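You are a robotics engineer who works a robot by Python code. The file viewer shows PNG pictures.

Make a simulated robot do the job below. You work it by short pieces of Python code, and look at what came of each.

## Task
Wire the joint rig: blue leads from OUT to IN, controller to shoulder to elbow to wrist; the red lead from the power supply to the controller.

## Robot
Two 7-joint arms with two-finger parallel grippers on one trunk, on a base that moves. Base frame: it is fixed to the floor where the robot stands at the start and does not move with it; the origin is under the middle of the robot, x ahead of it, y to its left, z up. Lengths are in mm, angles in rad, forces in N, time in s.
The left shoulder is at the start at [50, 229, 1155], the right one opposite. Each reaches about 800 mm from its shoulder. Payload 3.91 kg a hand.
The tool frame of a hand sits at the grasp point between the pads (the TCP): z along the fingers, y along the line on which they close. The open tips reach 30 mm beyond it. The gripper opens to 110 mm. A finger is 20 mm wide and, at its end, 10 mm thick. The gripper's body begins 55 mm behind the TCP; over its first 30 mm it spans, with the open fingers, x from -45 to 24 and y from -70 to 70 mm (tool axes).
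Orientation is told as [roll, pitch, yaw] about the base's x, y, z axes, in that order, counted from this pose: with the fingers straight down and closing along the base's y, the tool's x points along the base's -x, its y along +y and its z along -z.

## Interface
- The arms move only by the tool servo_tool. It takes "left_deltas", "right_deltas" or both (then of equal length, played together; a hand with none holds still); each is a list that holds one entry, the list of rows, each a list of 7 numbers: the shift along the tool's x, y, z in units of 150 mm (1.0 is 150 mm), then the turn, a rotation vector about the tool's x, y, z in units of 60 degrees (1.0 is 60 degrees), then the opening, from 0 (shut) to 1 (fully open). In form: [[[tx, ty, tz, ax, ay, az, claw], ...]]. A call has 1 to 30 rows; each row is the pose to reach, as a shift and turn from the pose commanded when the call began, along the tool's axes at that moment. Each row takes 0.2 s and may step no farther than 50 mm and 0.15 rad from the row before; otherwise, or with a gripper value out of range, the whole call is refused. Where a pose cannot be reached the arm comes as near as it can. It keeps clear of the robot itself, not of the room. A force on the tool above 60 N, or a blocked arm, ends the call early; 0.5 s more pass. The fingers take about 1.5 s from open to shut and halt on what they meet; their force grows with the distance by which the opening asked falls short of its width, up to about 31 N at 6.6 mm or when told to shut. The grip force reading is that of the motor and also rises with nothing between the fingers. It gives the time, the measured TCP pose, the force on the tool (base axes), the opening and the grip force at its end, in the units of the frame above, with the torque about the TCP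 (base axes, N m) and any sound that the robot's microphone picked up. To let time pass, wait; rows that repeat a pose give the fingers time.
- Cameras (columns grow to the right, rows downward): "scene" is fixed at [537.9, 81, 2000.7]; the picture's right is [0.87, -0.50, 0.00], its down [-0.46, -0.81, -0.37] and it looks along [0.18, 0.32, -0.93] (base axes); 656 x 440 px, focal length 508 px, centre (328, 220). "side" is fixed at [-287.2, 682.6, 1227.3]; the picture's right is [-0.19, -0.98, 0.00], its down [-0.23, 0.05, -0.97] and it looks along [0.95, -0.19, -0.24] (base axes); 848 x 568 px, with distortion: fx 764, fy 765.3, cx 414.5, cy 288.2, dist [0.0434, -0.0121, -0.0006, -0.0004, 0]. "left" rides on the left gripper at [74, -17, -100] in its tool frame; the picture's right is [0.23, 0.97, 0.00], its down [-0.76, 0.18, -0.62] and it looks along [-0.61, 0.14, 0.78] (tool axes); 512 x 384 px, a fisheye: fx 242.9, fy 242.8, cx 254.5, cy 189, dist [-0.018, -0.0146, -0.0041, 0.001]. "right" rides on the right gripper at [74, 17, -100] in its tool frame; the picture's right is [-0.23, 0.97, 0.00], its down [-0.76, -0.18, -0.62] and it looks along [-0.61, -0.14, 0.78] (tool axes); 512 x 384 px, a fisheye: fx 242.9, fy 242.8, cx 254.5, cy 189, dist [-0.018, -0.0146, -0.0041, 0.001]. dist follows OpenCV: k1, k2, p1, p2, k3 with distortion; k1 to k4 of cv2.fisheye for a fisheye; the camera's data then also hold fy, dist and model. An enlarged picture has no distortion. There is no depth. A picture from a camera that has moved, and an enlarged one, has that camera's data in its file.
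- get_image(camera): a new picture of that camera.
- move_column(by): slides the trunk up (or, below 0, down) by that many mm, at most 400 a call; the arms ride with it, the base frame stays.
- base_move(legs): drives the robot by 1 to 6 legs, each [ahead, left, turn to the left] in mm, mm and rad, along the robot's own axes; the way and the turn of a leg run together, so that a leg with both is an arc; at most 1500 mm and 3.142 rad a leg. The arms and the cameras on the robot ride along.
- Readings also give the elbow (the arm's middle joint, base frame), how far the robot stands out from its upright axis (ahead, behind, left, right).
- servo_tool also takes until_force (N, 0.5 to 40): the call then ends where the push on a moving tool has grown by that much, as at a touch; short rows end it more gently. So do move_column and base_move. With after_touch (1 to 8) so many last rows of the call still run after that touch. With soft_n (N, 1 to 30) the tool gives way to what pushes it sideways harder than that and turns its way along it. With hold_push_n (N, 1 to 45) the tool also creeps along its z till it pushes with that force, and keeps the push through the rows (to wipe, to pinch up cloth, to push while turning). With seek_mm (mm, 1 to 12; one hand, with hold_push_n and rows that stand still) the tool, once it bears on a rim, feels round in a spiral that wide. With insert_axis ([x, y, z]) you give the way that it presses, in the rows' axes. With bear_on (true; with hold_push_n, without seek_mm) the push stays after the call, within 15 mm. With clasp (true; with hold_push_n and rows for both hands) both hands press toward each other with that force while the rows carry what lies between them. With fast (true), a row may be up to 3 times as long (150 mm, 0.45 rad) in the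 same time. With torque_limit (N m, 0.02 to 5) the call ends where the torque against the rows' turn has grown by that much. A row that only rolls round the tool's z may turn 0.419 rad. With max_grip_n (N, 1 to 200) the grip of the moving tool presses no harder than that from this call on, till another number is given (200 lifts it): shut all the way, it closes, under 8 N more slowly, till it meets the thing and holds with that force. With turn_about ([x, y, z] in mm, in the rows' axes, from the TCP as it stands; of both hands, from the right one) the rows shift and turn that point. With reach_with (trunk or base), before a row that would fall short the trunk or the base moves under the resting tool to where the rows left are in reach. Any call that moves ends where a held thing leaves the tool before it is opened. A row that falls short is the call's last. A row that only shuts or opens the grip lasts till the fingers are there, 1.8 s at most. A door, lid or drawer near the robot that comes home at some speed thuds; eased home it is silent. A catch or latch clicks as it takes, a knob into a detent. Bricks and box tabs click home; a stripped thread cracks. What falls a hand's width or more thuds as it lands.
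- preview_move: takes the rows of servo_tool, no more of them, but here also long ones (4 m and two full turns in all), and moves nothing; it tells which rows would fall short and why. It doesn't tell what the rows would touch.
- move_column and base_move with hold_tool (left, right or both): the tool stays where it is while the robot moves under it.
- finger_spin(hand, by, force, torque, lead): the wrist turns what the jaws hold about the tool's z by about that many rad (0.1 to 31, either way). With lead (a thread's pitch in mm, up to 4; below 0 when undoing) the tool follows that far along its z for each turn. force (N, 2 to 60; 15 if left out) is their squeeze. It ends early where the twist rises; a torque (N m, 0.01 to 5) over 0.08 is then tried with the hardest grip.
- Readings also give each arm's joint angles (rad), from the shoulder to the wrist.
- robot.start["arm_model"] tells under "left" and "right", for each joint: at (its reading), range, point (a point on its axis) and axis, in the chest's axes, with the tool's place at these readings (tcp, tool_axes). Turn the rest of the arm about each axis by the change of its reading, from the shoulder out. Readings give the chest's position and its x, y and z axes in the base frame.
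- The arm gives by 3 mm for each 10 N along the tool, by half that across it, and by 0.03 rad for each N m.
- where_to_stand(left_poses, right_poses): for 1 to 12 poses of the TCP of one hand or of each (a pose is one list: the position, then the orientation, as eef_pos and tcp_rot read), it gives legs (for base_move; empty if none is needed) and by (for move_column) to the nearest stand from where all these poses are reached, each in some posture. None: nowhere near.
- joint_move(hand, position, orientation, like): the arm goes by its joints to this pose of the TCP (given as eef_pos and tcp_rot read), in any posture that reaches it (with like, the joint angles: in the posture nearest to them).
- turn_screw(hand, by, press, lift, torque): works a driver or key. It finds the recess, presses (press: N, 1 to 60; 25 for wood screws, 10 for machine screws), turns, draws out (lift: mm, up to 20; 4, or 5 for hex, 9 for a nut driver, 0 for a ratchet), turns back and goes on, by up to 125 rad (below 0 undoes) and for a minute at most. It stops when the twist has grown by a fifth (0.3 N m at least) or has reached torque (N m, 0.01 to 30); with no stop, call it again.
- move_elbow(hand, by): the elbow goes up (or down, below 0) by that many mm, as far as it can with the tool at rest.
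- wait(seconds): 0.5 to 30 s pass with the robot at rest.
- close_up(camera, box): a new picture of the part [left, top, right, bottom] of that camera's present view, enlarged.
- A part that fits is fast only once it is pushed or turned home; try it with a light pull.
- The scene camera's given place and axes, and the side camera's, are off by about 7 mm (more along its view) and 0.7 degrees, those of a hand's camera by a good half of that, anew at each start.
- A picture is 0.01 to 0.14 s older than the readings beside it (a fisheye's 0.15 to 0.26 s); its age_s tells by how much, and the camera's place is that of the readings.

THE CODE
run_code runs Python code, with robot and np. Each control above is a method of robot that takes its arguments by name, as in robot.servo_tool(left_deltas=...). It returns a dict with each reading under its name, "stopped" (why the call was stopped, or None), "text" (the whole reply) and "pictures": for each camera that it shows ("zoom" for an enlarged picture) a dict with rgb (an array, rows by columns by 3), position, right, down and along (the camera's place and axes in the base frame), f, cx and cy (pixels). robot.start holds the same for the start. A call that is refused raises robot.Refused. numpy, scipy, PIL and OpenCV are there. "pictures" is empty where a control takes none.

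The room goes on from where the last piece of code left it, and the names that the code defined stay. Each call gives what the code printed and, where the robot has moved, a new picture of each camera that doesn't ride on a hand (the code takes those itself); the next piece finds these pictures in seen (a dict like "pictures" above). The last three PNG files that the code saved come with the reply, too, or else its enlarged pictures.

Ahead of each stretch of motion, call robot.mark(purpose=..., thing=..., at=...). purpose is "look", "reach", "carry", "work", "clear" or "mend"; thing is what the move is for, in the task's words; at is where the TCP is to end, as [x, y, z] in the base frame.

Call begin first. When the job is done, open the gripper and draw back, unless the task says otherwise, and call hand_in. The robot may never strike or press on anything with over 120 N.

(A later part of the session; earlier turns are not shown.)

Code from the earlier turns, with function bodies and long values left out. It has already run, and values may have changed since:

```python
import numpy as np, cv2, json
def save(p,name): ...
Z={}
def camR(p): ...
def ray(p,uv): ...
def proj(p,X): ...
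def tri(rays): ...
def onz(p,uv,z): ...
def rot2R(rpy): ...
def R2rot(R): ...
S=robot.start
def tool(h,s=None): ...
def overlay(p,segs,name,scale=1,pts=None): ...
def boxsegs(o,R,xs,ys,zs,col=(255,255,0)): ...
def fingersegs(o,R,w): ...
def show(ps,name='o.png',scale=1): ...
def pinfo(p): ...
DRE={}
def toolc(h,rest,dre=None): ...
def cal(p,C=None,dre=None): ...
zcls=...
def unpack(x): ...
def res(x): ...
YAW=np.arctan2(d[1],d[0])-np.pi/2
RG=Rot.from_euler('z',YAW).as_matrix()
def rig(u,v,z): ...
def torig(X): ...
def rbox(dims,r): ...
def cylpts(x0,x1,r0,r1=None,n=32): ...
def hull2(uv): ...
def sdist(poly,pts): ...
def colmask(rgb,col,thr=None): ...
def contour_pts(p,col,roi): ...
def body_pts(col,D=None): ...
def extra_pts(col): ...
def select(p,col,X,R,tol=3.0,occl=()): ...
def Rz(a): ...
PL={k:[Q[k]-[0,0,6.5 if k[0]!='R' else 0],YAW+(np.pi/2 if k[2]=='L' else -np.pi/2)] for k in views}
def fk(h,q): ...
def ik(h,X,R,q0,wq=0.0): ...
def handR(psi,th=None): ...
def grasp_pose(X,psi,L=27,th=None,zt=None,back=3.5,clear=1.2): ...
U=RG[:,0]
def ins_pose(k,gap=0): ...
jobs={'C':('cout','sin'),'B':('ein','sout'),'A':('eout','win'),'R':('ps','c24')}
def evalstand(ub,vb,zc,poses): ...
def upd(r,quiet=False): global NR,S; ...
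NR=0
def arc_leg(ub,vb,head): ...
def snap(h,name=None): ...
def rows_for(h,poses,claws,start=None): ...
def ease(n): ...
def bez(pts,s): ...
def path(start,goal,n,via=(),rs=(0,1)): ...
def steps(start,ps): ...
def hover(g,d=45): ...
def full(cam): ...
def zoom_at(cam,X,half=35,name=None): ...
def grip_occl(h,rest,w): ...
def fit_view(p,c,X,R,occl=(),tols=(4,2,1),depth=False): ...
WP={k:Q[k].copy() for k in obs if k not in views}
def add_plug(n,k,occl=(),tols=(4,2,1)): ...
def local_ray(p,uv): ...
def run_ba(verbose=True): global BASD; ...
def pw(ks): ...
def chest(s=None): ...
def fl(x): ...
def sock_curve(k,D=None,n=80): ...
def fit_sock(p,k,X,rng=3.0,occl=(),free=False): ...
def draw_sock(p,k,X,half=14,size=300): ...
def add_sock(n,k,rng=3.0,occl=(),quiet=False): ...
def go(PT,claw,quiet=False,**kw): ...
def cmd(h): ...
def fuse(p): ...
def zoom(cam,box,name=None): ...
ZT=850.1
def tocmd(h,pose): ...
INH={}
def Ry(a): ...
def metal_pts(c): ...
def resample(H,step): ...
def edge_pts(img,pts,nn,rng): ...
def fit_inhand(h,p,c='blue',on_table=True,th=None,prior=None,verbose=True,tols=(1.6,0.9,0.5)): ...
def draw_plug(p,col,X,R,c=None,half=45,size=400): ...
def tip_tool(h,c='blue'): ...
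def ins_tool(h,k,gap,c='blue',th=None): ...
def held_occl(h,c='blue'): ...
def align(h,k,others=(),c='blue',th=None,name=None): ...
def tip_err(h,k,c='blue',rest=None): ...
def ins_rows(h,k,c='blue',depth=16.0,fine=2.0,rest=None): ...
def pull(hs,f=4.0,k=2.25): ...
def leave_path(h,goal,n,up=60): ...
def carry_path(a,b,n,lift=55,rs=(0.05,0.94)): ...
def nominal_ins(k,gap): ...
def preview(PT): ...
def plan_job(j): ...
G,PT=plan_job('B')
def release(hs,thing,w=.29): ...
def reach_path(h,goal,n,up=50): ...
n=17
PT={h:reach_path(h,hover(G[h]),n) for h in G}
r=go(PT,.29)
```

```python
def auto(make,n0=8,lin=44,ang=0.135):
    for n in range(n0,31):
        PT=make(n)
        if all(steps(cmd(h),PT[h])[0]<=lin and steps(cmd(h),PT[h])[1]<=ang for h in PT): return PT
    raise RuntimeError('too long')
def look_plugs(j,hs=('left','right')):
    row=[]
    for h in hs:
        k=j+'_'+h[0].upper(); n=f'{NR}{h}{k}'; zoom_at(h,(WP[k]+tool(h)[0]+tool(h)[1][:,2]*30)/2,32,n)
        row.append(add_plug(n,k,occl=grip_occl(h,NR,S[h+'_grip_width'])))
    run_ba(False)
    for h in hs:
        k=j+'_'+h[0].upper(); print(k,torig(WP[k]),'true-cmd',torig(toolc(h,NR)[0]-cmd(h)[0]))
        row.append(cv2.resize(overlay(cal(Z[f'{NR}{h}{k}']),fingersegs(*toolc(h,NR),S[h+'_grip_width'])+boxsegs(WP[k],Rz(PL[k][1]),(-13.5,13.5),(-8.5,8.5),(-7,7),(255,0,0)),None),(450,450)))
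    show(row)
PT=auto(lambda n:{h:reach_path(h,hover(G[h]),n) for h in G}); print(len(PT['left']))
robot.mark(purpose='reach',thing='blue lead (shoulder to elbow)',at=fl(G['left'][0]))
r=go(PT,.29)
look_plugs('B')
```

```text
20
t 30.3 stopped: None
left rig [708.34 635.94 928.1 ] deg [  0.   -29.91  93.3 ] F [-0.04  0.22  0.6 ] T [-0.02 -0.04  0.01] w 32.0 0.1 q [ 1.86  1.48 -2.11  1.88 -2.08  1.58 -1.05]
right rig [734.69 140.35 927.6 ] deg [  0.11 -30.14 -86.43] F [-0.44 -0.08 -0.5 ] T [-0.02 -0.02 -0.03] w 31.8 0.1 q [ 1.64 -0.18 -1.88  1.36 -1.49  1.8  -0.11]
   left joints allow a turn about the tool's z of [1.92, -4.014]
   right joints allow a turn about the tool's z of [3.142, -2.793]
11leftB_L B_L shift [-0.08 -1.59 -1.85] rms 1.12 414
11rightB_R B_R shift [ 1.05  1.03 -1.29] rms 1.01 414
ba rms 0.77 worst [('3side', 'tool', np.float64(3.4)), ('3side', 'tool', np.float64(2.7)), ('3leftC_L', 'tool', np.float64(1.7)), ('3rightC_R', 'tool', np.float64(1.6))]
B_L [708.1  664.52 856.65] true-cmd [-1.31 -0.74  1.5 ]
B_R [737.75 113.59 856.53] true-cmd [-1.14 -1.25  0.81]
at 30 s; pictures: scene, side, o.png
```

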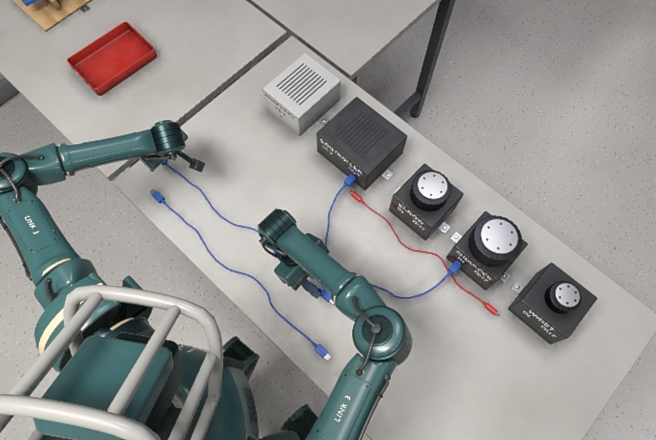

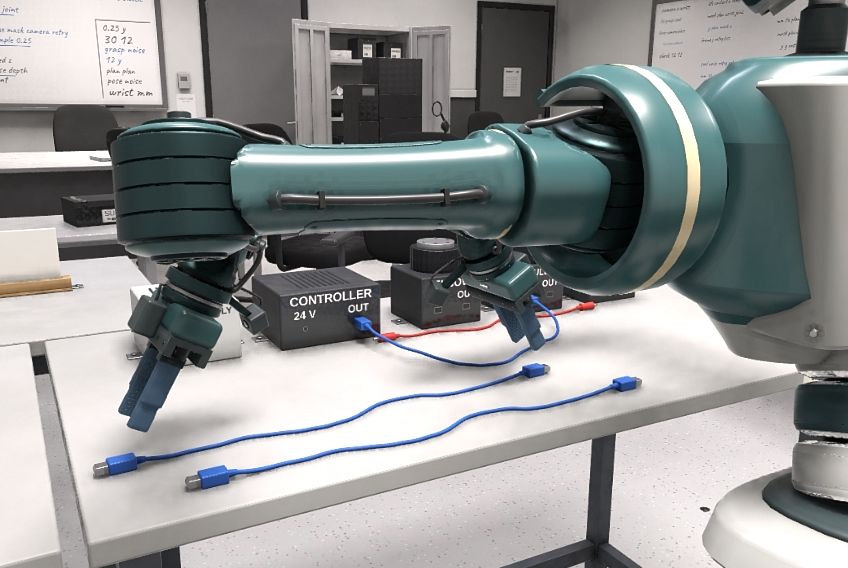

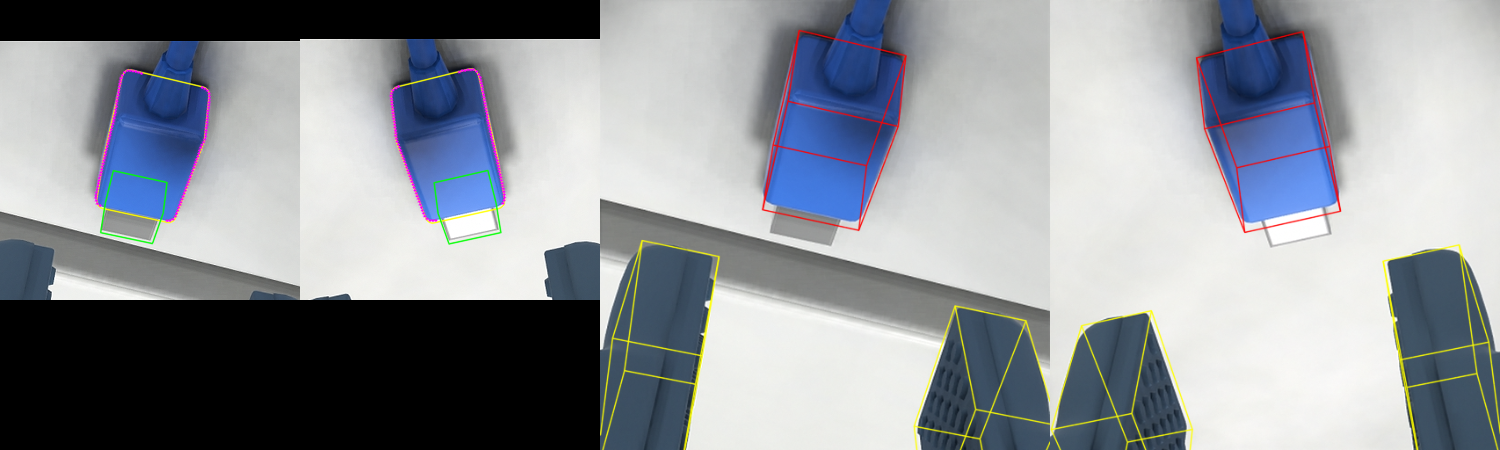

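```python
def grab(j,hs=('left','right')):
    global ZT
    ZT=np.mean([WP[k][2] for k in zcls['plug'][:6]])-7.0+0.2
    G={h:grasp_pose(WP[j+'_'+h[0].upper()],PL[j+'_'+h[0].upper()][1],clear=1.5) for h in hs}
    Gc={h:tocmd(h,G[h]) for h in G}
    PT={h:path(cmd(h),Gc[h],5,via=[Gc[h][0]+[0,0,20]])+[Gc[h]]*2 for h in G}
    r=go(PT,[.29]*6+[0]); ims=[]
    for h in hs:
        p=zoom_at(h,WP[j+'_'+h[0].upper()],32); INH[h],im=fit_inhand(h,p); ims.append(im)
    show(ims)
grab('B')
```

```text
t 32.4 stopped: None
left rig [710.36 649.86 880.2 ] deg [ -0.06 -29.97  93.88] F [ 0.5  -1.09 -0.5 ] T [-0.03 -0.01 -0.01] w 17.1 31.2 q [ 1.75  1.44 -2.15  1.8  -2.11  1.43 -1.01]
right rig [736.33 127.83 880.6 ] deg [ -0.   -29.97 -86.38] F [ 0.01 -0.32 -0.1 ] T [0.01 0.03 0.01] w 16.9 30.8 q [ 1.56 -0.17 -1.95  1.36 -1.56  1.72 -0.11]
   left_mean force [-0.01, 0.09, 0.72]
   right_mean force [-0.17, -0.34, 0.53]
   left joints allow a turn about the tool's z of [1.92, -4.014]
   right joints allow a turn about the tool's z of [3.142, -2.793]
left in hand d [ 0.92 -0.08  1.38] pitch deg 0.11 n 92 30 rms mm 0.11 rig [709.04 664.38 856.96]
right in hand d [-1.18  0.17  1.86] pitch deg 1.69 n 89 29 rms mm 0.1 rig [737.35 116.49 857.54]
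at 32 s; pictures: scene, side, o.png
```

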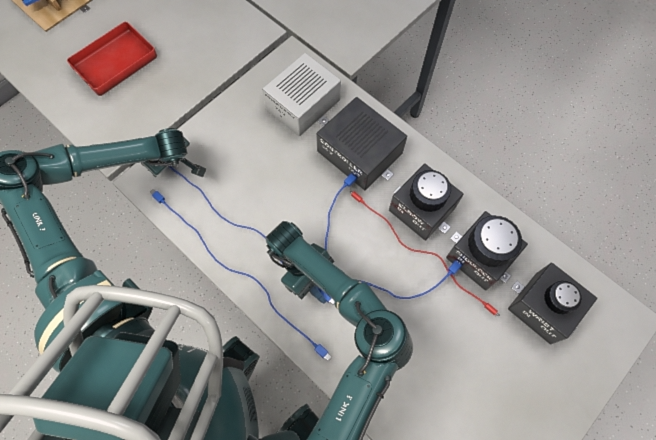

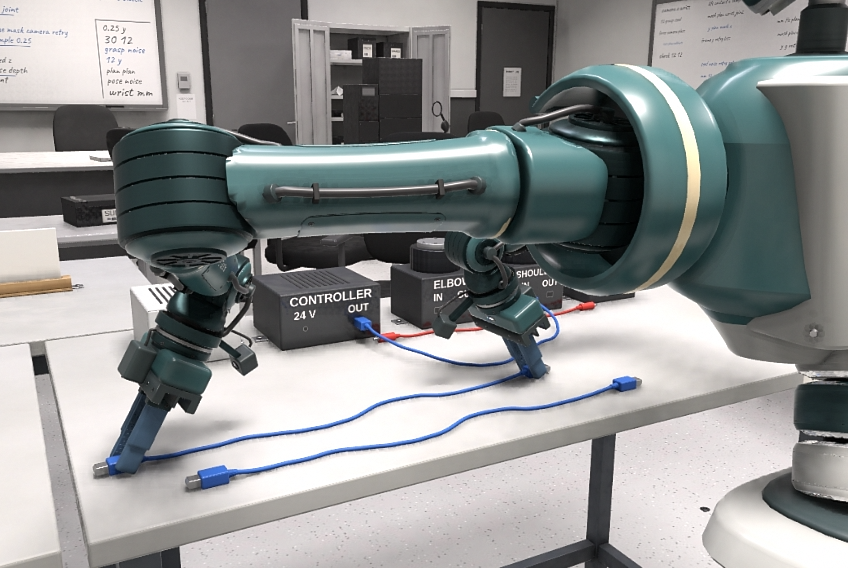

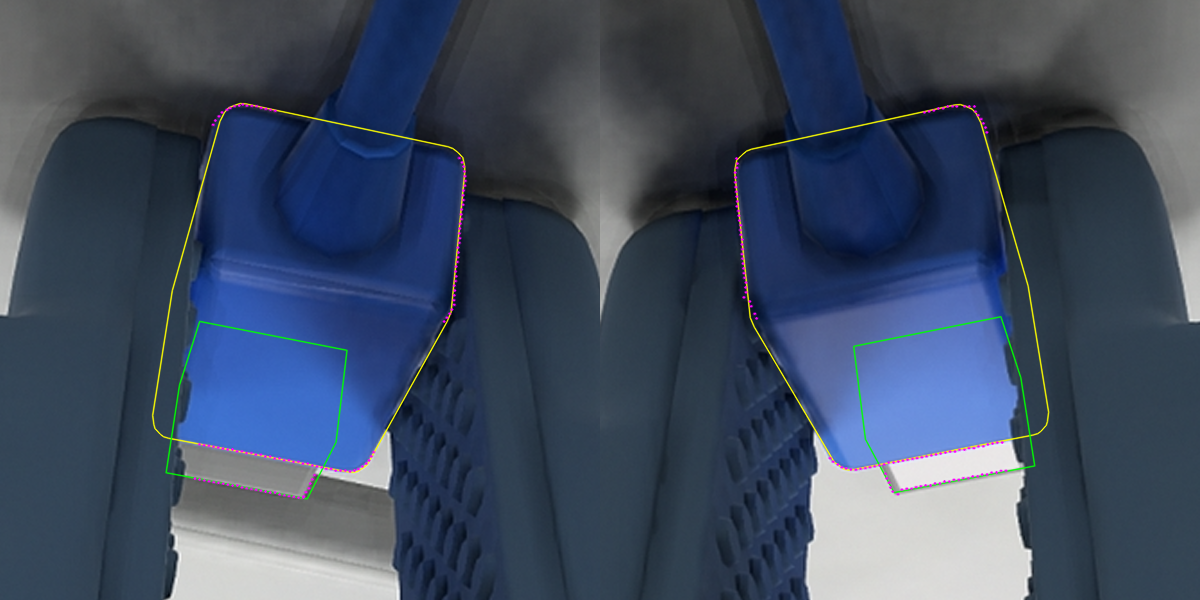

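```python
def prior_from_table(h,k,th=None):
    o,R=toolc(h,NR); Xt,Rt=INH[h]; Rp0=handR(0,th).T
    X=R.T@(WP[k]-o); X[1]=0
    return (0.6*X+0.4*Xt,Rp0@Ry(np.radians(0.4)))
PRI={h:prior_from_table(h,'B_'+h[0].upper()) for h in('left','right')}
for h in PRI: print(h,PRI[h][0],INH[h][0])
def carry_path(a,b,n,lift=100,rs=(0.05,0.94)): return path(a,b,n,via=[a[0]+[0,0,lift],b[0]-U*75+[0,0,lift*0.6]],rs=rs)
def carry(j,thing,c='blue',th=None):
    GI={h:ins_tool(h,k,20,c,th) for h,k in zip(('left','right'),jobs[j])}
    PT=auto(lambda n:{h:carry_path(cmd(h),(GI[h][0]+[0,0,.5],GI[h][1]),n) for h in GI},lin=46)
    t=preview(PT); print(len(PT['left']),t)
    if 'every row' not in t: return None
    robot.mark(purpose='carry',thing=thing,at=fl(GI['left'][0]))
    return go(PT,0)
r=carry('B','blue lead (shoulder OUT to elbow IN)')
if r:
    INH.update(PRI)
    ims=[align('left','ein',['eout']),align('right','sout',['win'])]
    run_ba(False); show(ims); RA=NR
    for h,k in(('left','ein'),('right','sout')): print(h,'tip - socket',tip_err(h,k),'true-cmd',torig(toolc(h,NR)[0]-cmd(h)[0]),DRE[NR,h])
```

```text
left [-0.04 -0.03 27.95] [-0.02 -0.08 27.73]
right [ 0.35  0.07 27.65] [ 1.56  0.17 26.26]
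25 every row is in reach
t 37.9 stopped: None
left rig [937.06 118.14 903.7 ] deg [  0.06 -29.97   0.02] F [0.59 0.55 0.1 ] T [ 0.01 -0.03  0.  ] w 17.1 31.5 q [ 1.58  0.18 -1.9   1.32 -2.01  1.09 -1.8 ]
right rig [ 936.98 -118.74  905.1 ] deg [ -0.06 -31.    -0.09] F [ 0.54  0.05 -0.2 ] T [-0.01  0.02  0.02] w 16.9 31.1 q [ 1.77  0.67 -2.17  1.59 -1.96  0.81 -1.97]
   left joints allow a turn about the tool's z of [1.222, -5.236]
   right joints allow a turn about the tool's z of [5.76, -1.047]
left in hand d [-0.04 -0.09  0.17] pitch deg -0.06 n 87 29 rms mm 0.08 rig [950.69 118.47 879.68]
13leftein ein shift [ 0.   -0.53 -0.05] score 8.3 0.4625
13lefteout eout shift [-0.   -0.01  0.01] score 8.3 1.0
right in hand d [-0.64 -0.1  -0.09] pitch deg 0.26 n 92 31 rms mm 0.08 rig [ 950.18 -118.64  880.81]
13rightsout sout shift [ 0.   -0.17 -0.37] score 8.6 0.4375
13rightwin win shift [-0.    1.39 -0.11] score 8.2 1.0
ba rms 0.77 worst [('3side', 'tool', np.float64(3.5)), ('3side', 'tool', np.float64(2.7)), ('3rightC_R', 'tool', np.float64(1.9)), ('3leftC_L', 'tool', np.float64(1.7))]
left tip - socket [-21.15   0.55  -1.53] true-cmd [-0.84  0.31 -2.06] [-0.21  0.18  0.06  0.13  0.04  0.01]
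right tip - socket [-21.79  -1.08   0.27] true-cmd [-2.47 -1.1  -0.34] [-0.41 -0.22  0.43  0.26 -0.01 -0.62]
at 38 s; pictures: scene, side, o.png
```

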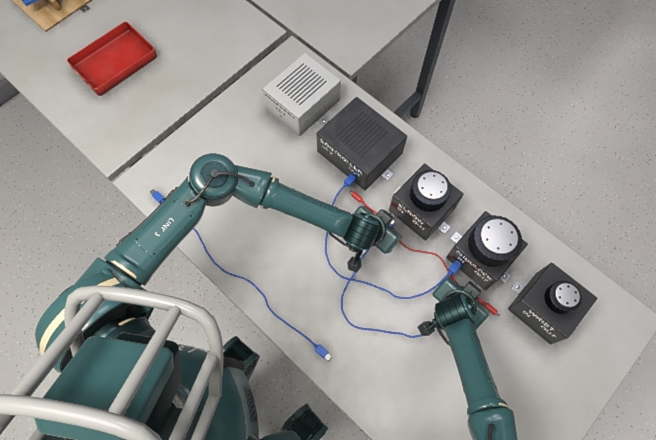

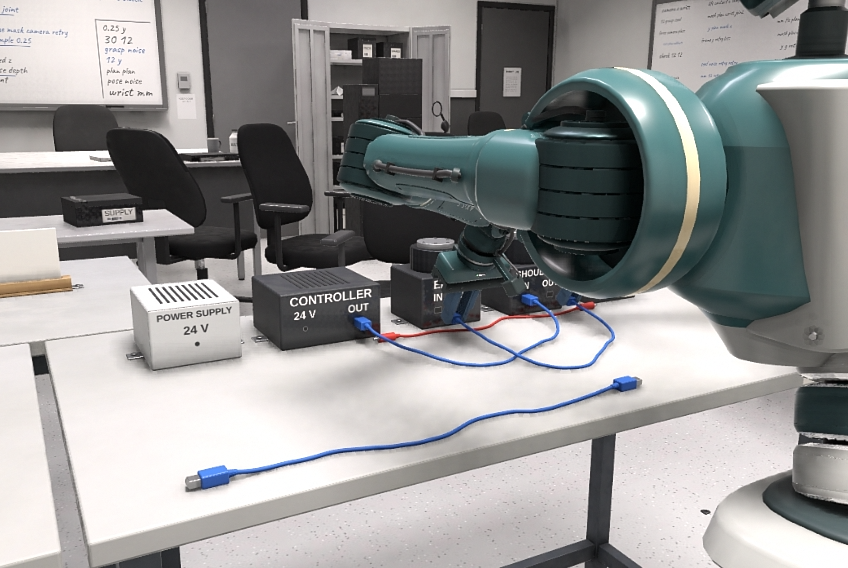

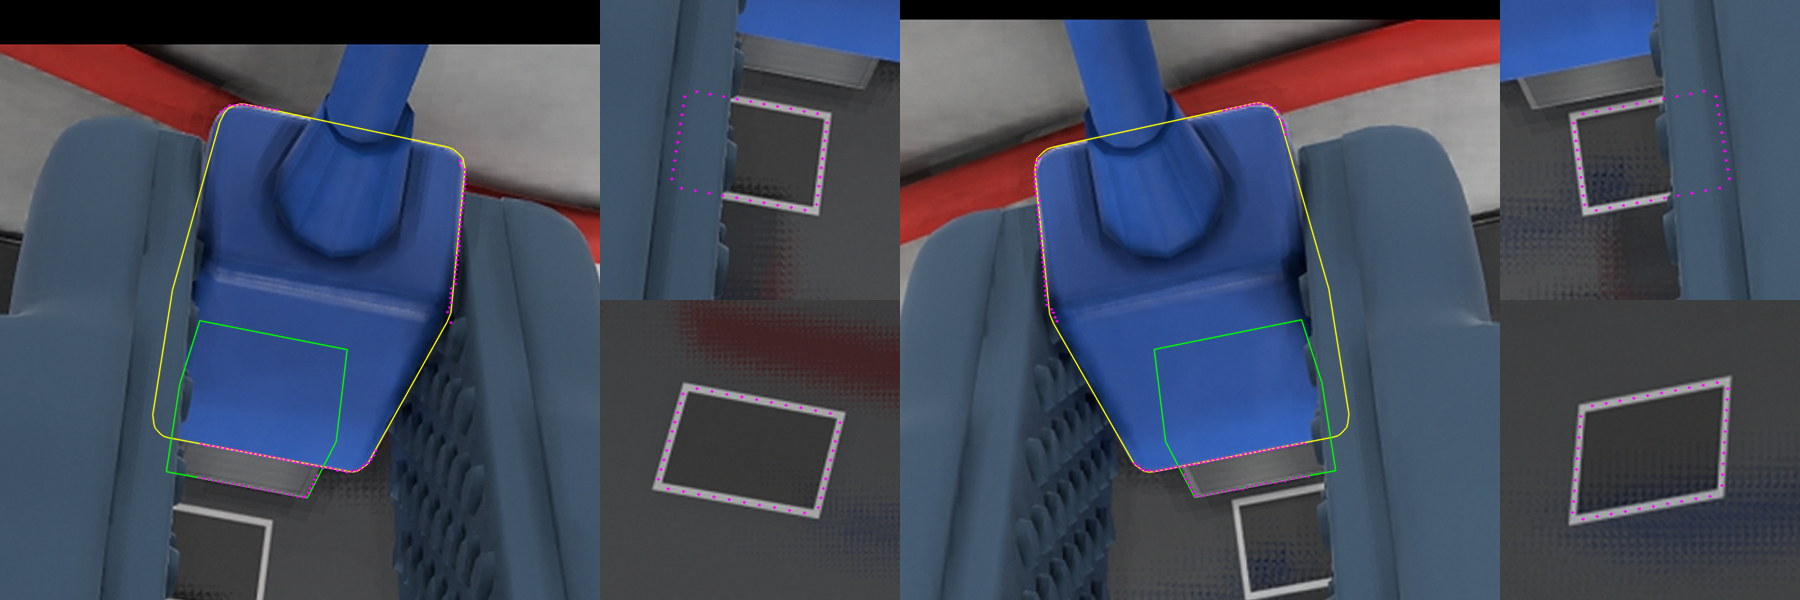

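```python
def plug_in(h,k,thing,c='blue',depth=16.0):
    robot.mark(purpose='work',thing=thing,at=fl(cmd(h)[0]+U*(depth+19)))
    r=go({h:ins_rows(h,k,c,depth=depth,rest=RA)},0,until_force=18); return r.get('heard')
h1=plug_in('right','sout','blue lead into shoulder OUT')
h2=plug_in('left','ein','blue lead into elbow IN') if h1 and 'snap' in str(h1) else None
if h2 and 'snap' in str(h2):
    robot.mark(purpose='work',thing='blue lead: light pull on both plugs',at=fl(tool('left')[0]-U*1))
    r=pull(['left','right'],f=4.0,k=2.1)
show([zoom_at('left',WP['ein']-U*12,25),zoom_at('right',WP['sout']-U*12,25)])
print(tip_err('left','ein'),tip_err('right','sout'))
```

```text
t 40.8 stopped: None
left rig [936.91 119.02 904.8 ] deg [ -0.06 -30.02   0.14] F [ 0.18  0.26 -0.2 ] T [-0.   -0.01 -0.01] w 17.1 31.5 q [ 1.58  0.18 -1.9   1.32 -2.01  1.09 -1.8 ]
right rig [ 971.52 -117.2   905.3 ] deg [ -0.17 -30.6   -0.03] F [-9.26 -1.58  2.6 ] T [-0.01  0.12 -0.04] w 16.9 30.8 q [ 1.73  0.59 -2.13  1.4  -1.85  0.79 -2.11]
   right joints allow a turn about the tool's z of [5.411, -0.873]
   heard snap
t 43.9 stopped: None
left rig [970.58 118.42 907.4 ] deg [  0.29 -29.22   0.2 ] F [-10.1    2.54  -2.  ] T [0.05 0.29 0.08] w 17.1 31.3 q [ 1.56  0.11 -1.87  1.11 -1.93  1.06 -1.96]
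right rig [ 971.64 -117.14  905.3 ] deg [ -0.23 -30.6   -0.03] F [-7.77 -1.51  1.6 ] T [-0.04  0.14 -0.05] w 16.9 31.1 q [ 1.73  0.58 -2.13  1.4  -1.85  0.79 -2.11]
   left joints allow a turn about the tool's z of [1.047, -5.411]
   heard snap
t 44.6 stopped: None
left rig [970.42 118.57 906.9 ] deg [  0.06 -30.02   0.25] F [ 4.01  0.46 -3.  ] T [-0.02  0.04 -0.05] w 17.1 31.1 q [ 1.56  0.12 -1.87  1.14 -1.96  1.05 -1.93]
right rig [ 971.46 -117.39  905.  ] deg [ -0.06 -31.05  -0.03] F [ 1.12 -0.44  1.2 ] T [-0.01  0.    0.01] w 16.9 31.3 q [ 1.73  0.6  -2.13  1.42 -1.87  0.78 -2.09]
   left joints allow a turn about the tool's z of [1.047, -5.411]
   right joints allow a turn about the tool's z of [5.411, -0.873]
[11.99  0.28  0.93] [12.9   1.31 -0.1 ]
at 45 s; pictures: scene, side, o.png
```

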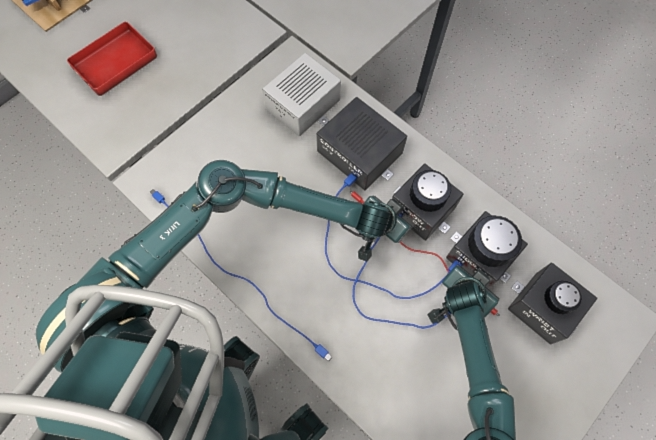

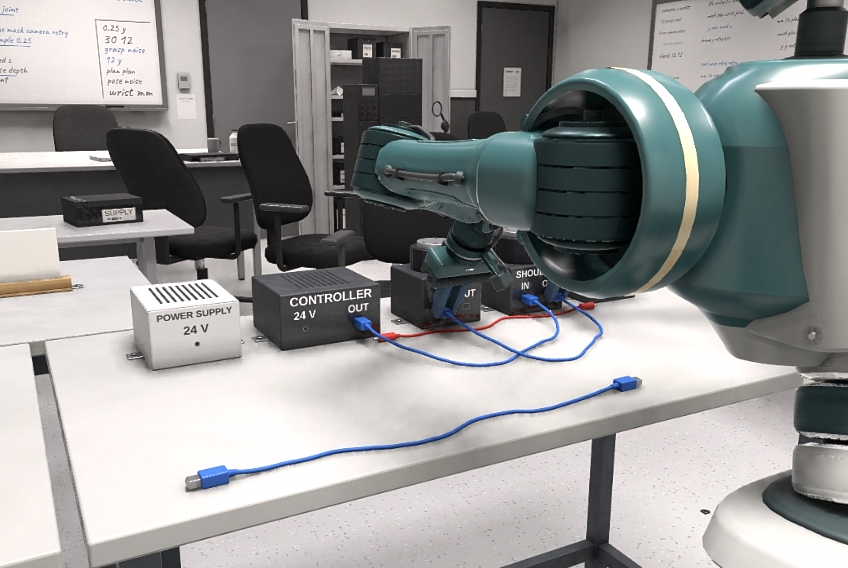

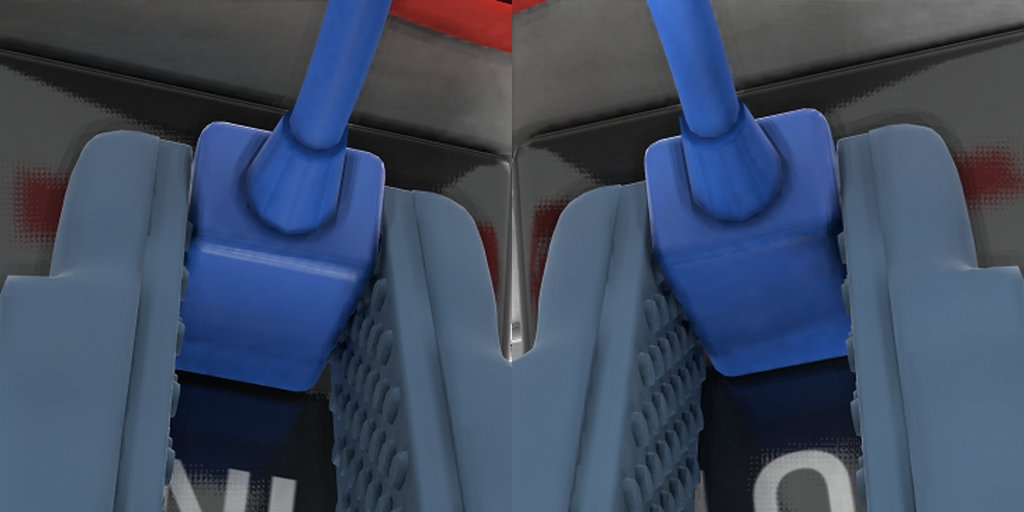

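```python
r=release(['left','right'],'blue lead (shoulder to elbow)'); print(r['stopped'],r['left_grip_width'],r['right_grip_width'],r.get('heard'))
show([zoom_at('left',WP['ein']-U*12,35),zoom_at('right',WP['sout']-U*12,35)],'o2.png')
def plan_job(j):
    G={h:grasp_pose(WP[j+'_'+h[0].upper()],PL[j+'_'+h[0].upper()][1],clear=1.4) for h in('left','right')}
    PT={h:reach_path(h,hover(G[h]),12)+[G[h]]+carry_path(G[h],nominal_ins(k,20),14)+[nominal_ins(k,-16)] for h,k in zip(G,jobs[j])}
    return G,PT
G,PT=plan_job('A'); print(preview(PT))
```

```text
None 32.1 32.1 None
every row is in reach
at 47 s; pictures: scene, side, o2.png
```

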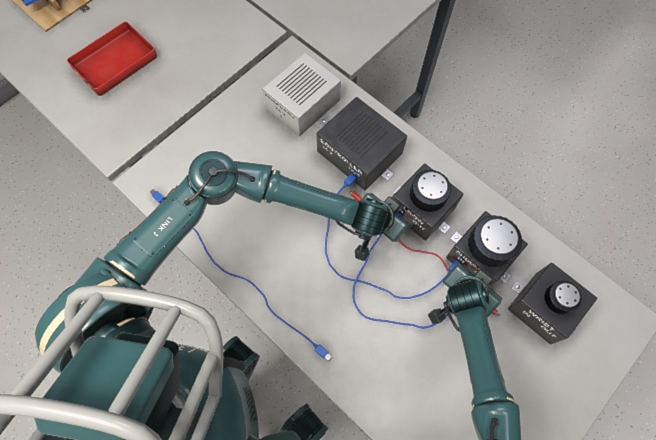

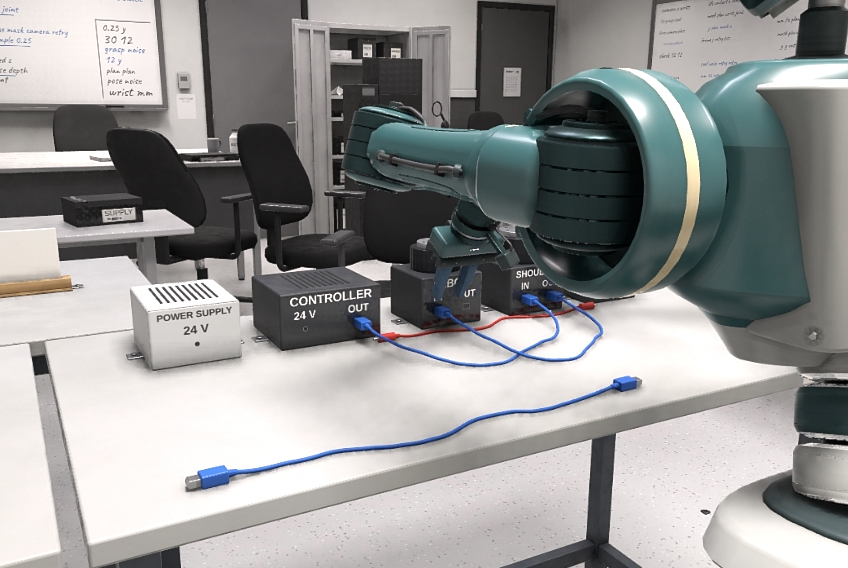

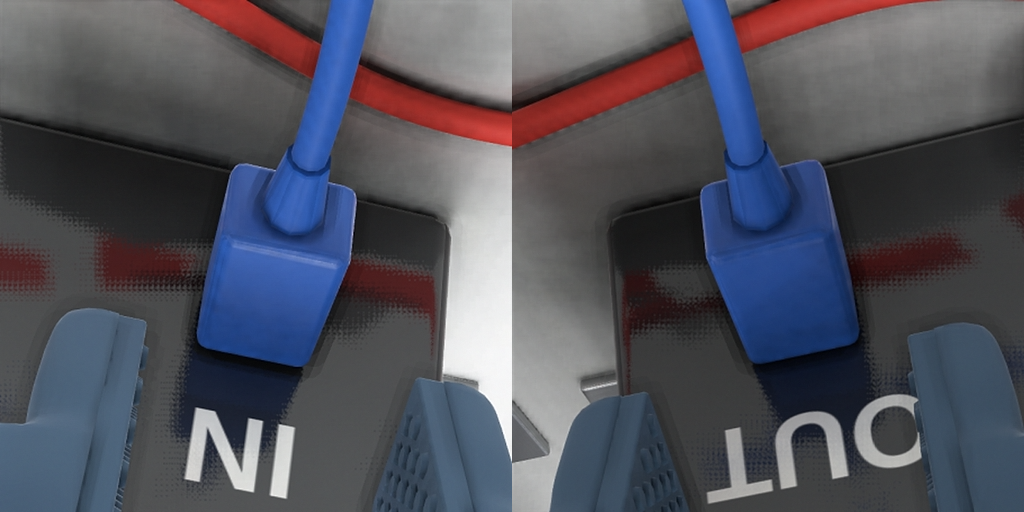

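```python
PT=auto(lambda n:{h:reach_path(h,hover(G[h]),n) for h in G},lin=47); print(len(PT['left']),preview(PT))
robot.mark(purpose='reach',thing='blue lead (elbow to wrist)',at=fl(G['left'][0]))
r=go(PT,.29)
look_plugs('A')
```

```text
23 every row is in reach
t 52.1 stopped: None
left rig [632.93 558.92 926.5 ] deg [  0.06 -29.97  90.95] F [-0.11 -0.7  -0.3 ] T [0.   0.   0.01] w 32.1 0.1 q [ 1.79  1.6  -2.06  2.3  -2.14  1.74 -0.84]
right rig [639.07  62.14 927.6 ] deg [  0.   -30.08 -89.3 ] F [ 0.16 -0.15  0.7 ] T [-0.01  0.    0.  ] w 32.1 0.2 q [ 1.76  0.01 -1.95  1.93 -1.37  1.66  0.26]
   left joints allow a turn about the tool's z of [2.094, -3.84]
   right joints allow a turn about the tool's z of [2.967, -3.142]
18leftA_L A_L shift [-0.37 -0.86 -0.97] rms 1.38 407
18rightA_R A_R shift [-1.32  0.79 -0.77] rms 1.3 418
ba rms 0.78 worst [('3side', 'tool', np.float64(3.5)), ('3side', 'tool', np.float64(2.8)), ('3rightC_R', 'tool', np.float64(2.1)), ('3leftC_L', 'tool', np.float64(1.7))]
A_L [634.48 587.8  856.26] true-cmd [-2.18 -0.87  0.25]
A_R [639.58  36.1  856.3 ] true-cmd [-0.04 -1.31  1.24]
at 52 s; pictures: scene, side, o.png
```

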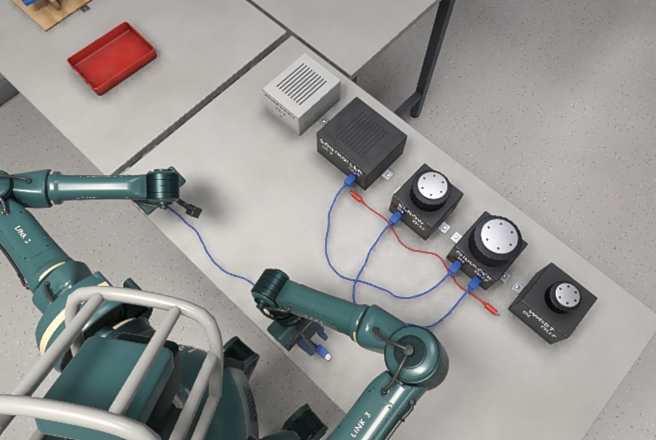

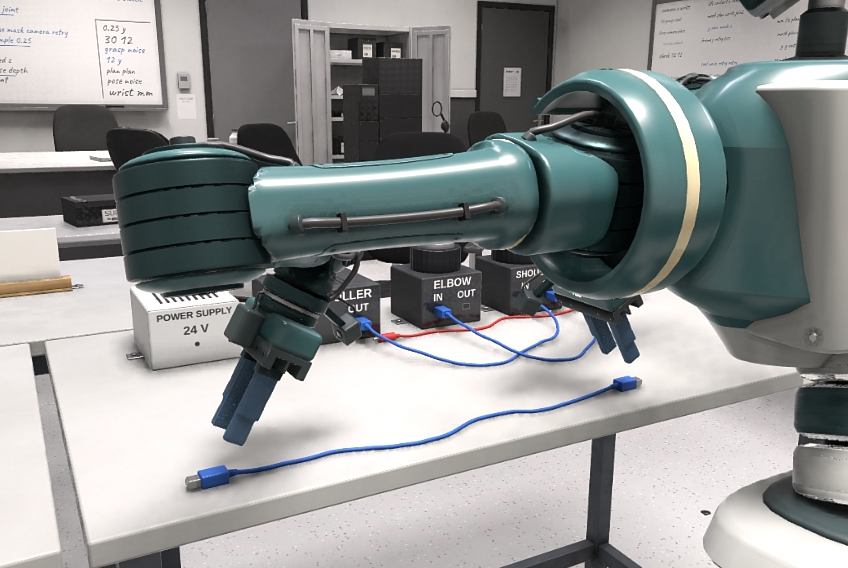

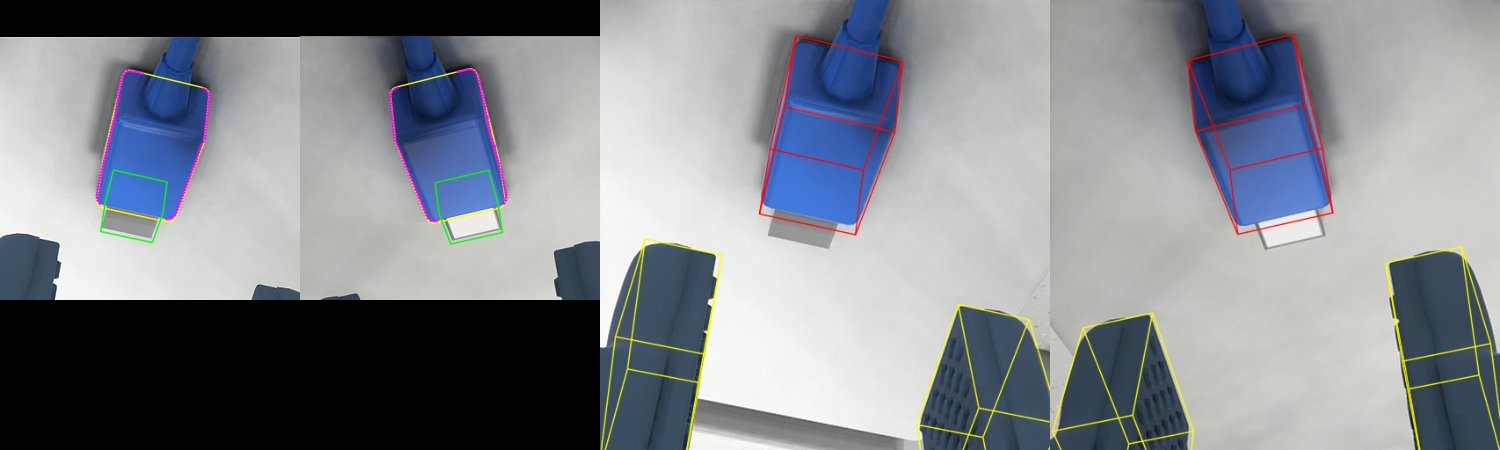

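```python
def grab(j,hs=('left','right'),zc=882.4):
    global ZT
    ZT=849.7
    G={h:grasp_pose(WP[j+'_'+h[0].upper()],PL[j+'_'+h[0].upper()][1],clear=1.5) for h in hs}
    Gc={h:tocmd(h,G[h]) for h in G}
    for h in Gc: Gc[h][0][2]=0.3*Gc[h][0][2]+0.7*zc
    PT={h:path(cmd(h),Gc[h],5,via=[Gc[h][0]+[0,0,20]])+[Gc[h]]*2 for h in G}
    r=go(PT,[.29]*6+[0]); ims=[]
    for h in hs:
        p=zoom_at(h,WP[j+'_'+h[0].upper()],32); INH[h],im=fit_inhand(h,p); ims.append(im)
    show(ims)
grab('A')
PRI={h:prior_from_table(h,'A_'+h[0].upper()) for h in('left','right')}
for h in PRI: print(h,PRI[h][0],INH[h][0])
```

```text
t 54.0 stopped: None
left rig [635.45 574.46 881.3 ] deg [  0.17 -29.97  90.9 ] F [0.71 0.62 0.  ] T [-0.03  0.02 -0.03] w 16.9 30.7 q [ 1.69  1.58 -2.12  2.22 -2.23  1.59 -0.81]
right rig [639.1   51.58 881.3 ] deg [  0.06 -30.02 -89.18] F [ 0.79 -0.14  0.5 ] T [-0.02  0.01  0.  ] w 17.0 31.0 q [ 1.69  0.01 -2.05  1.92 -1.46  1.58  0.27]
   left_mean force [-0.08, -0.05, 0.15]
   right_mean force [0.36, -0.06, 0.13]
   left joints allow a turn about the tool's z of [2.094, -3.665]
   right joints allow a turn about the tool's z of [2.793, -3.142]
left in hand d [ 0.98 -0.08  0.55] pitch deg 0.42 n 91 22 rms mm 0.11 rig [634.93 587.89 856.83]
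right in hand d [0.37 0.4  0.9 ] pitch deg 1.63 n 88 28 rms mm 0.11 rig [639.64  38.18 857.23]
left [ 0.55 -0.03 28.75] [ 0.34 -0.08 28.48]
right [-0.1   0.16 28.97] [ 0.7   0.4  27.86]
at 54 s; pictures: scene, side, o.png
```

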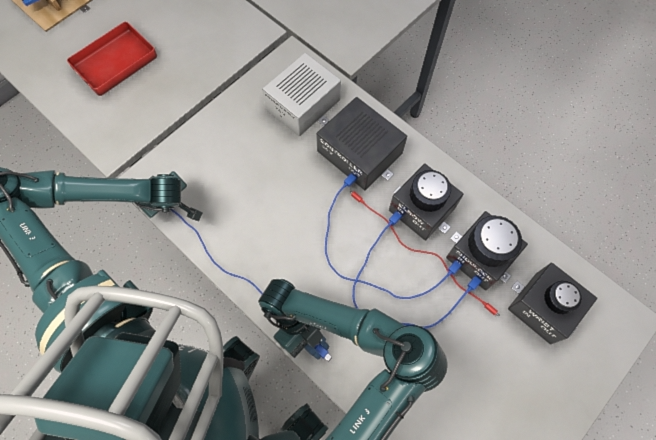

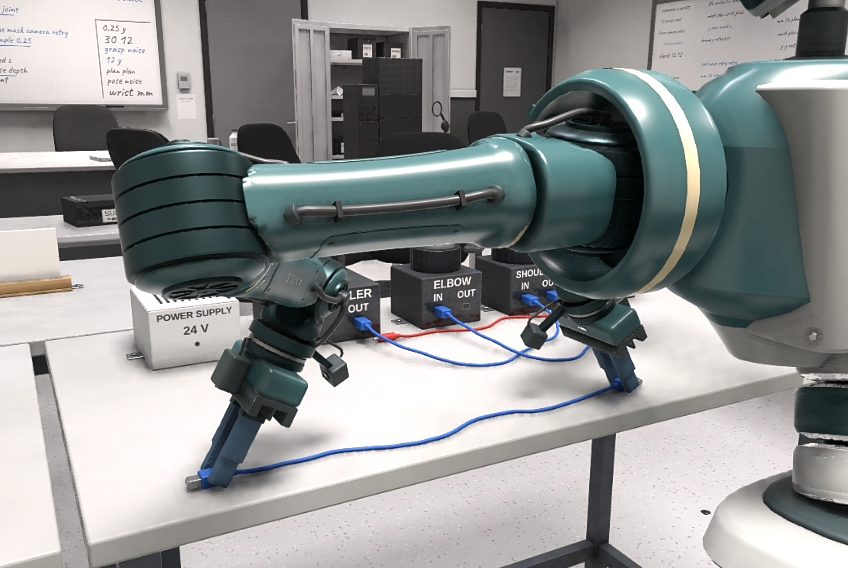

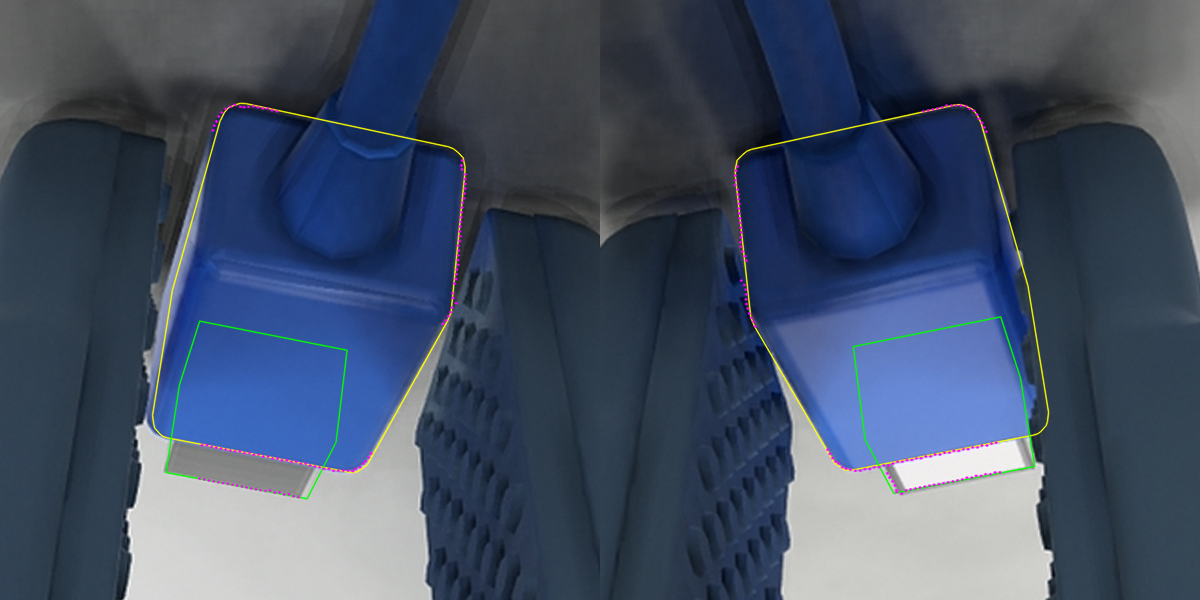

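```python
INH.update(PRI)
r=carry('A','blue lead (elbow OUT to wrist IN)')
if r:
    ims=[align('left','eout'),align('right','win',['wout'])]
    run_ba(False); show(ims); RA=NR
    for h,k in(('left','eout'),('right','win')): print(h,'tip - socket',tip_err(h,k),'true-cmd',torig(toolc(h,NR)[0]-cmd(h)[0]),DRE[NR,h])
```

```text
25 every row is in reach
t 59.5 stopped: None
left rig [937.23  60.51 906.1 ] deg [ -0.06 -30.08  -0.03] F [-0.49  0.46 -0.5 ] T [ 0.05 -0.05 -0.03] w 16.8 31.0 q [ 1.54  0.02 -1.84  1.17 -2.02  1.13 -1.82]
right rig [ 936.63 -242.89  904.9 ] deg [ -0.29 -30.25   0.14] F [ 0.57 -0.17  0.2 ] T [-0.01  0.02 -0.04] w 17.0 31.2 q [ 1.75  0.93 -2.13  1.51 -1.82  0.74 -2.38]
   left joints allow a turn about the tool's z of [1.222, -5.236]
   right joints allow a turn about the tool's z of [5.411, -0.524]
left in hand d [ 0.08 -0.09  0.41] pitch deg 0.1 n 92 29 rms mm 0.09 rig [950.66  60.73 881.58]
20lefteout eout shift [-0.   -1.84  0.06] score 7.8 0.55
right in hand d [-0.23 -0.16 -0.06] pitch deg 0.84 n 92 29 rms mm 0.09 rig [ 950.38 -242.6   880.53]
20rightwin win shift [ 0.   -0.14  0.11] score 7.9 0.4375
20rightwout wout shift [0.   0.26 0.37] score 8.7 0.3
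ba rms 0.78 worst [('3side', 'tool', np.float64(3.5)), ('3side', 'tool', np.float64(2.8)), ('3rightC_R', 'tool', np.float64(2.0)), ('3leftC_L', 'tool', np.float64(1.5))]
left tip - socket [-21.01  -0.12   0.34] true-cmd [-0.88 -0.26 -0.4 ] [-0.36  1.41 -0.02  0.12  0.06  0.32]
right tip - socket [-21.52  -0.81  -0.96] true-cmd [-1.17 -0.78 -1.07] [-0.24 -0.16 -0.05  0.33  0.16 -0.28]
at 59 s; pictures: scene, side, o.png
```

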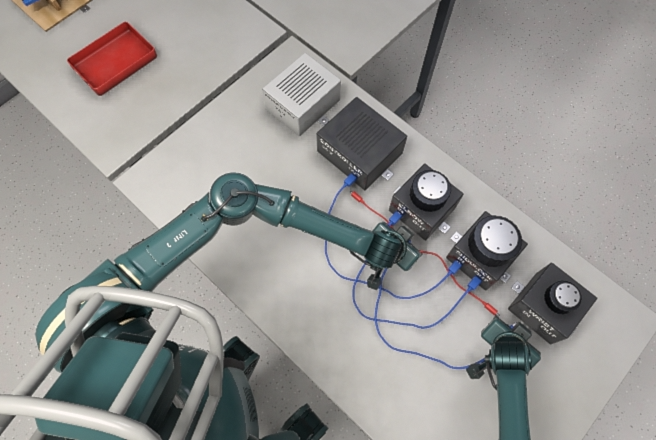

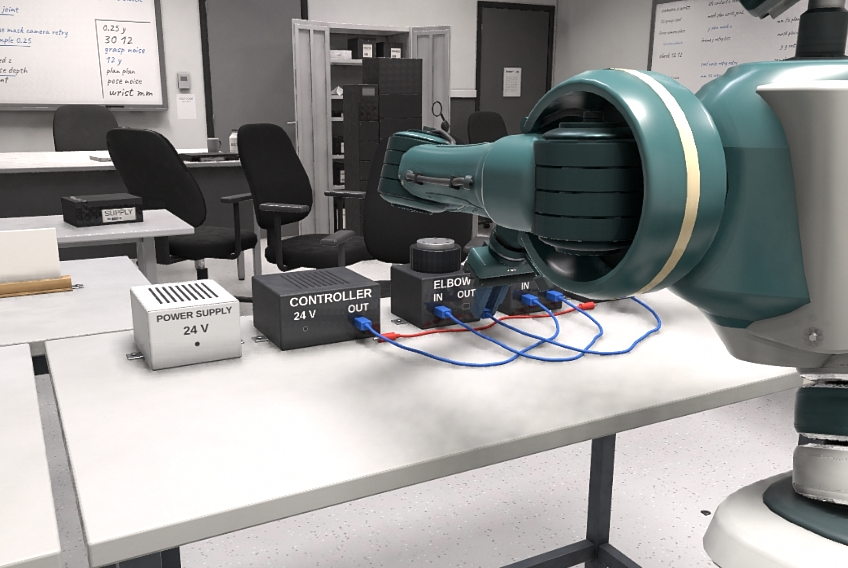

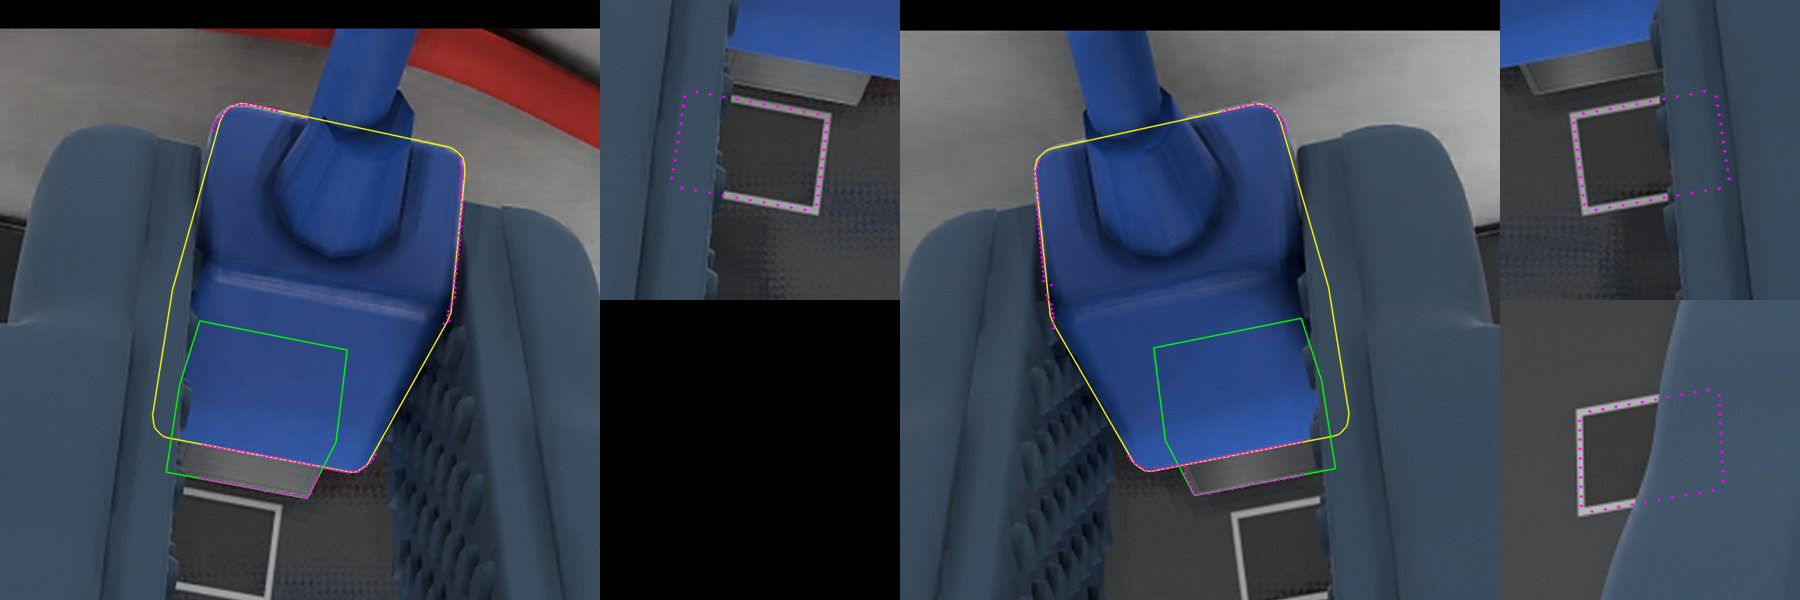

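```python
h1=plug_in('left','eout','blue lead into elbow OUT')
h2=plug_in('right','win','blue lead into wrist IN') if h1 and 'snap' in str(h1) else None
if h2 and 'snap' in str(h2):
    robot.mark(purpose='work',thing='blue lead: light pull on both plugs',at=fl(tool('left')[0]-U*1))
    r=pull(['left','right'],f=4.5,k=2.0)
show([zoom_at('left',WP['eout']-U*12,25),zoom_at('right',WP['win']-U*12,25)])
print(tip_err('left','eout'),tip_err('right','win'))
```

```text
t 62.5 stopped: None
left rig [969.74  62.24 906.8 ] deg [  0.23 -29.68   0.14] F [-10.02   3.14   0.8 ] T [0.05 0.2  0.09] w 16.8 31.0 q [ 1.51 -0.06 -1.82  0.94 -1.96  1.1  -1.98]
right rig [ 935.91 -241.1   906.8 ] deg [ -0.29 -30.25   0.14] F [-0.59 -0.24  0.2 ] T [0.01 0.01 0.05] w 17.0 30.9 q [ 1.75  0.93 -2.13  1.51 -1.82  0.74 -2.38]
   left joints allow a turn about the tool's z of [1.047, -5.236]
   heard snap
t 65.6 stopped: None
left rig [969.96  62.28 906.7 ] deg [  0.23 -29.85   0.02] F [-8.35  2.11  0.3 ] T [0.06 0.16 0.1 ] w 16.8 31.1 q [ 1.51 -0.06 -1.82  0.94 -1.96  1.09 -1.98]
right rig [ 969.98 -240.78  908.4 ] deg [ -0.06 -29.74  -0.15] F [-8.82  0.9   0.4 ] T [-0.02  0.24  0.01] w 17.0 31.0 q [ 1.7   0.83 -2.08  1.33 -1.69  0.74 -2.52]
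   right joints allow a turn about the tool's z of [5.585, -0.349]
   heard snap
t 66.2 stopped: None
left rig [969.66  62.68 906.3 ] deg [ -0.11 -30.48  -0.15] F [ 4.16 -1.78 -0.7 ] T [-0.06 -0.06 -0.1 ] w 16.8 30.5 q [ 1.52 -0.04 -1.82  0.98 -1.98  1.09 -1.95]
right rig [ 969.7  -241.01  907.9 ] deg [  0.11 -30.48  -0.09] F [ 3.02  1.7  -1.5 ] T [ 0.05 -0.03  0.07] w 17.0 31.3 q [ 1.71  0.84 -2.09  1.35 -1.72  0.73 -2.49]
   left joints allow a turn about the tool's z of [1.047, -5.236]
   right joints allow a turn about the tool's z of [5.585, -0.524]
[12.48 -0.22  0.74] [12.69  0.75  1.12]
at 66 s; pictures: scene, side, o.png
```

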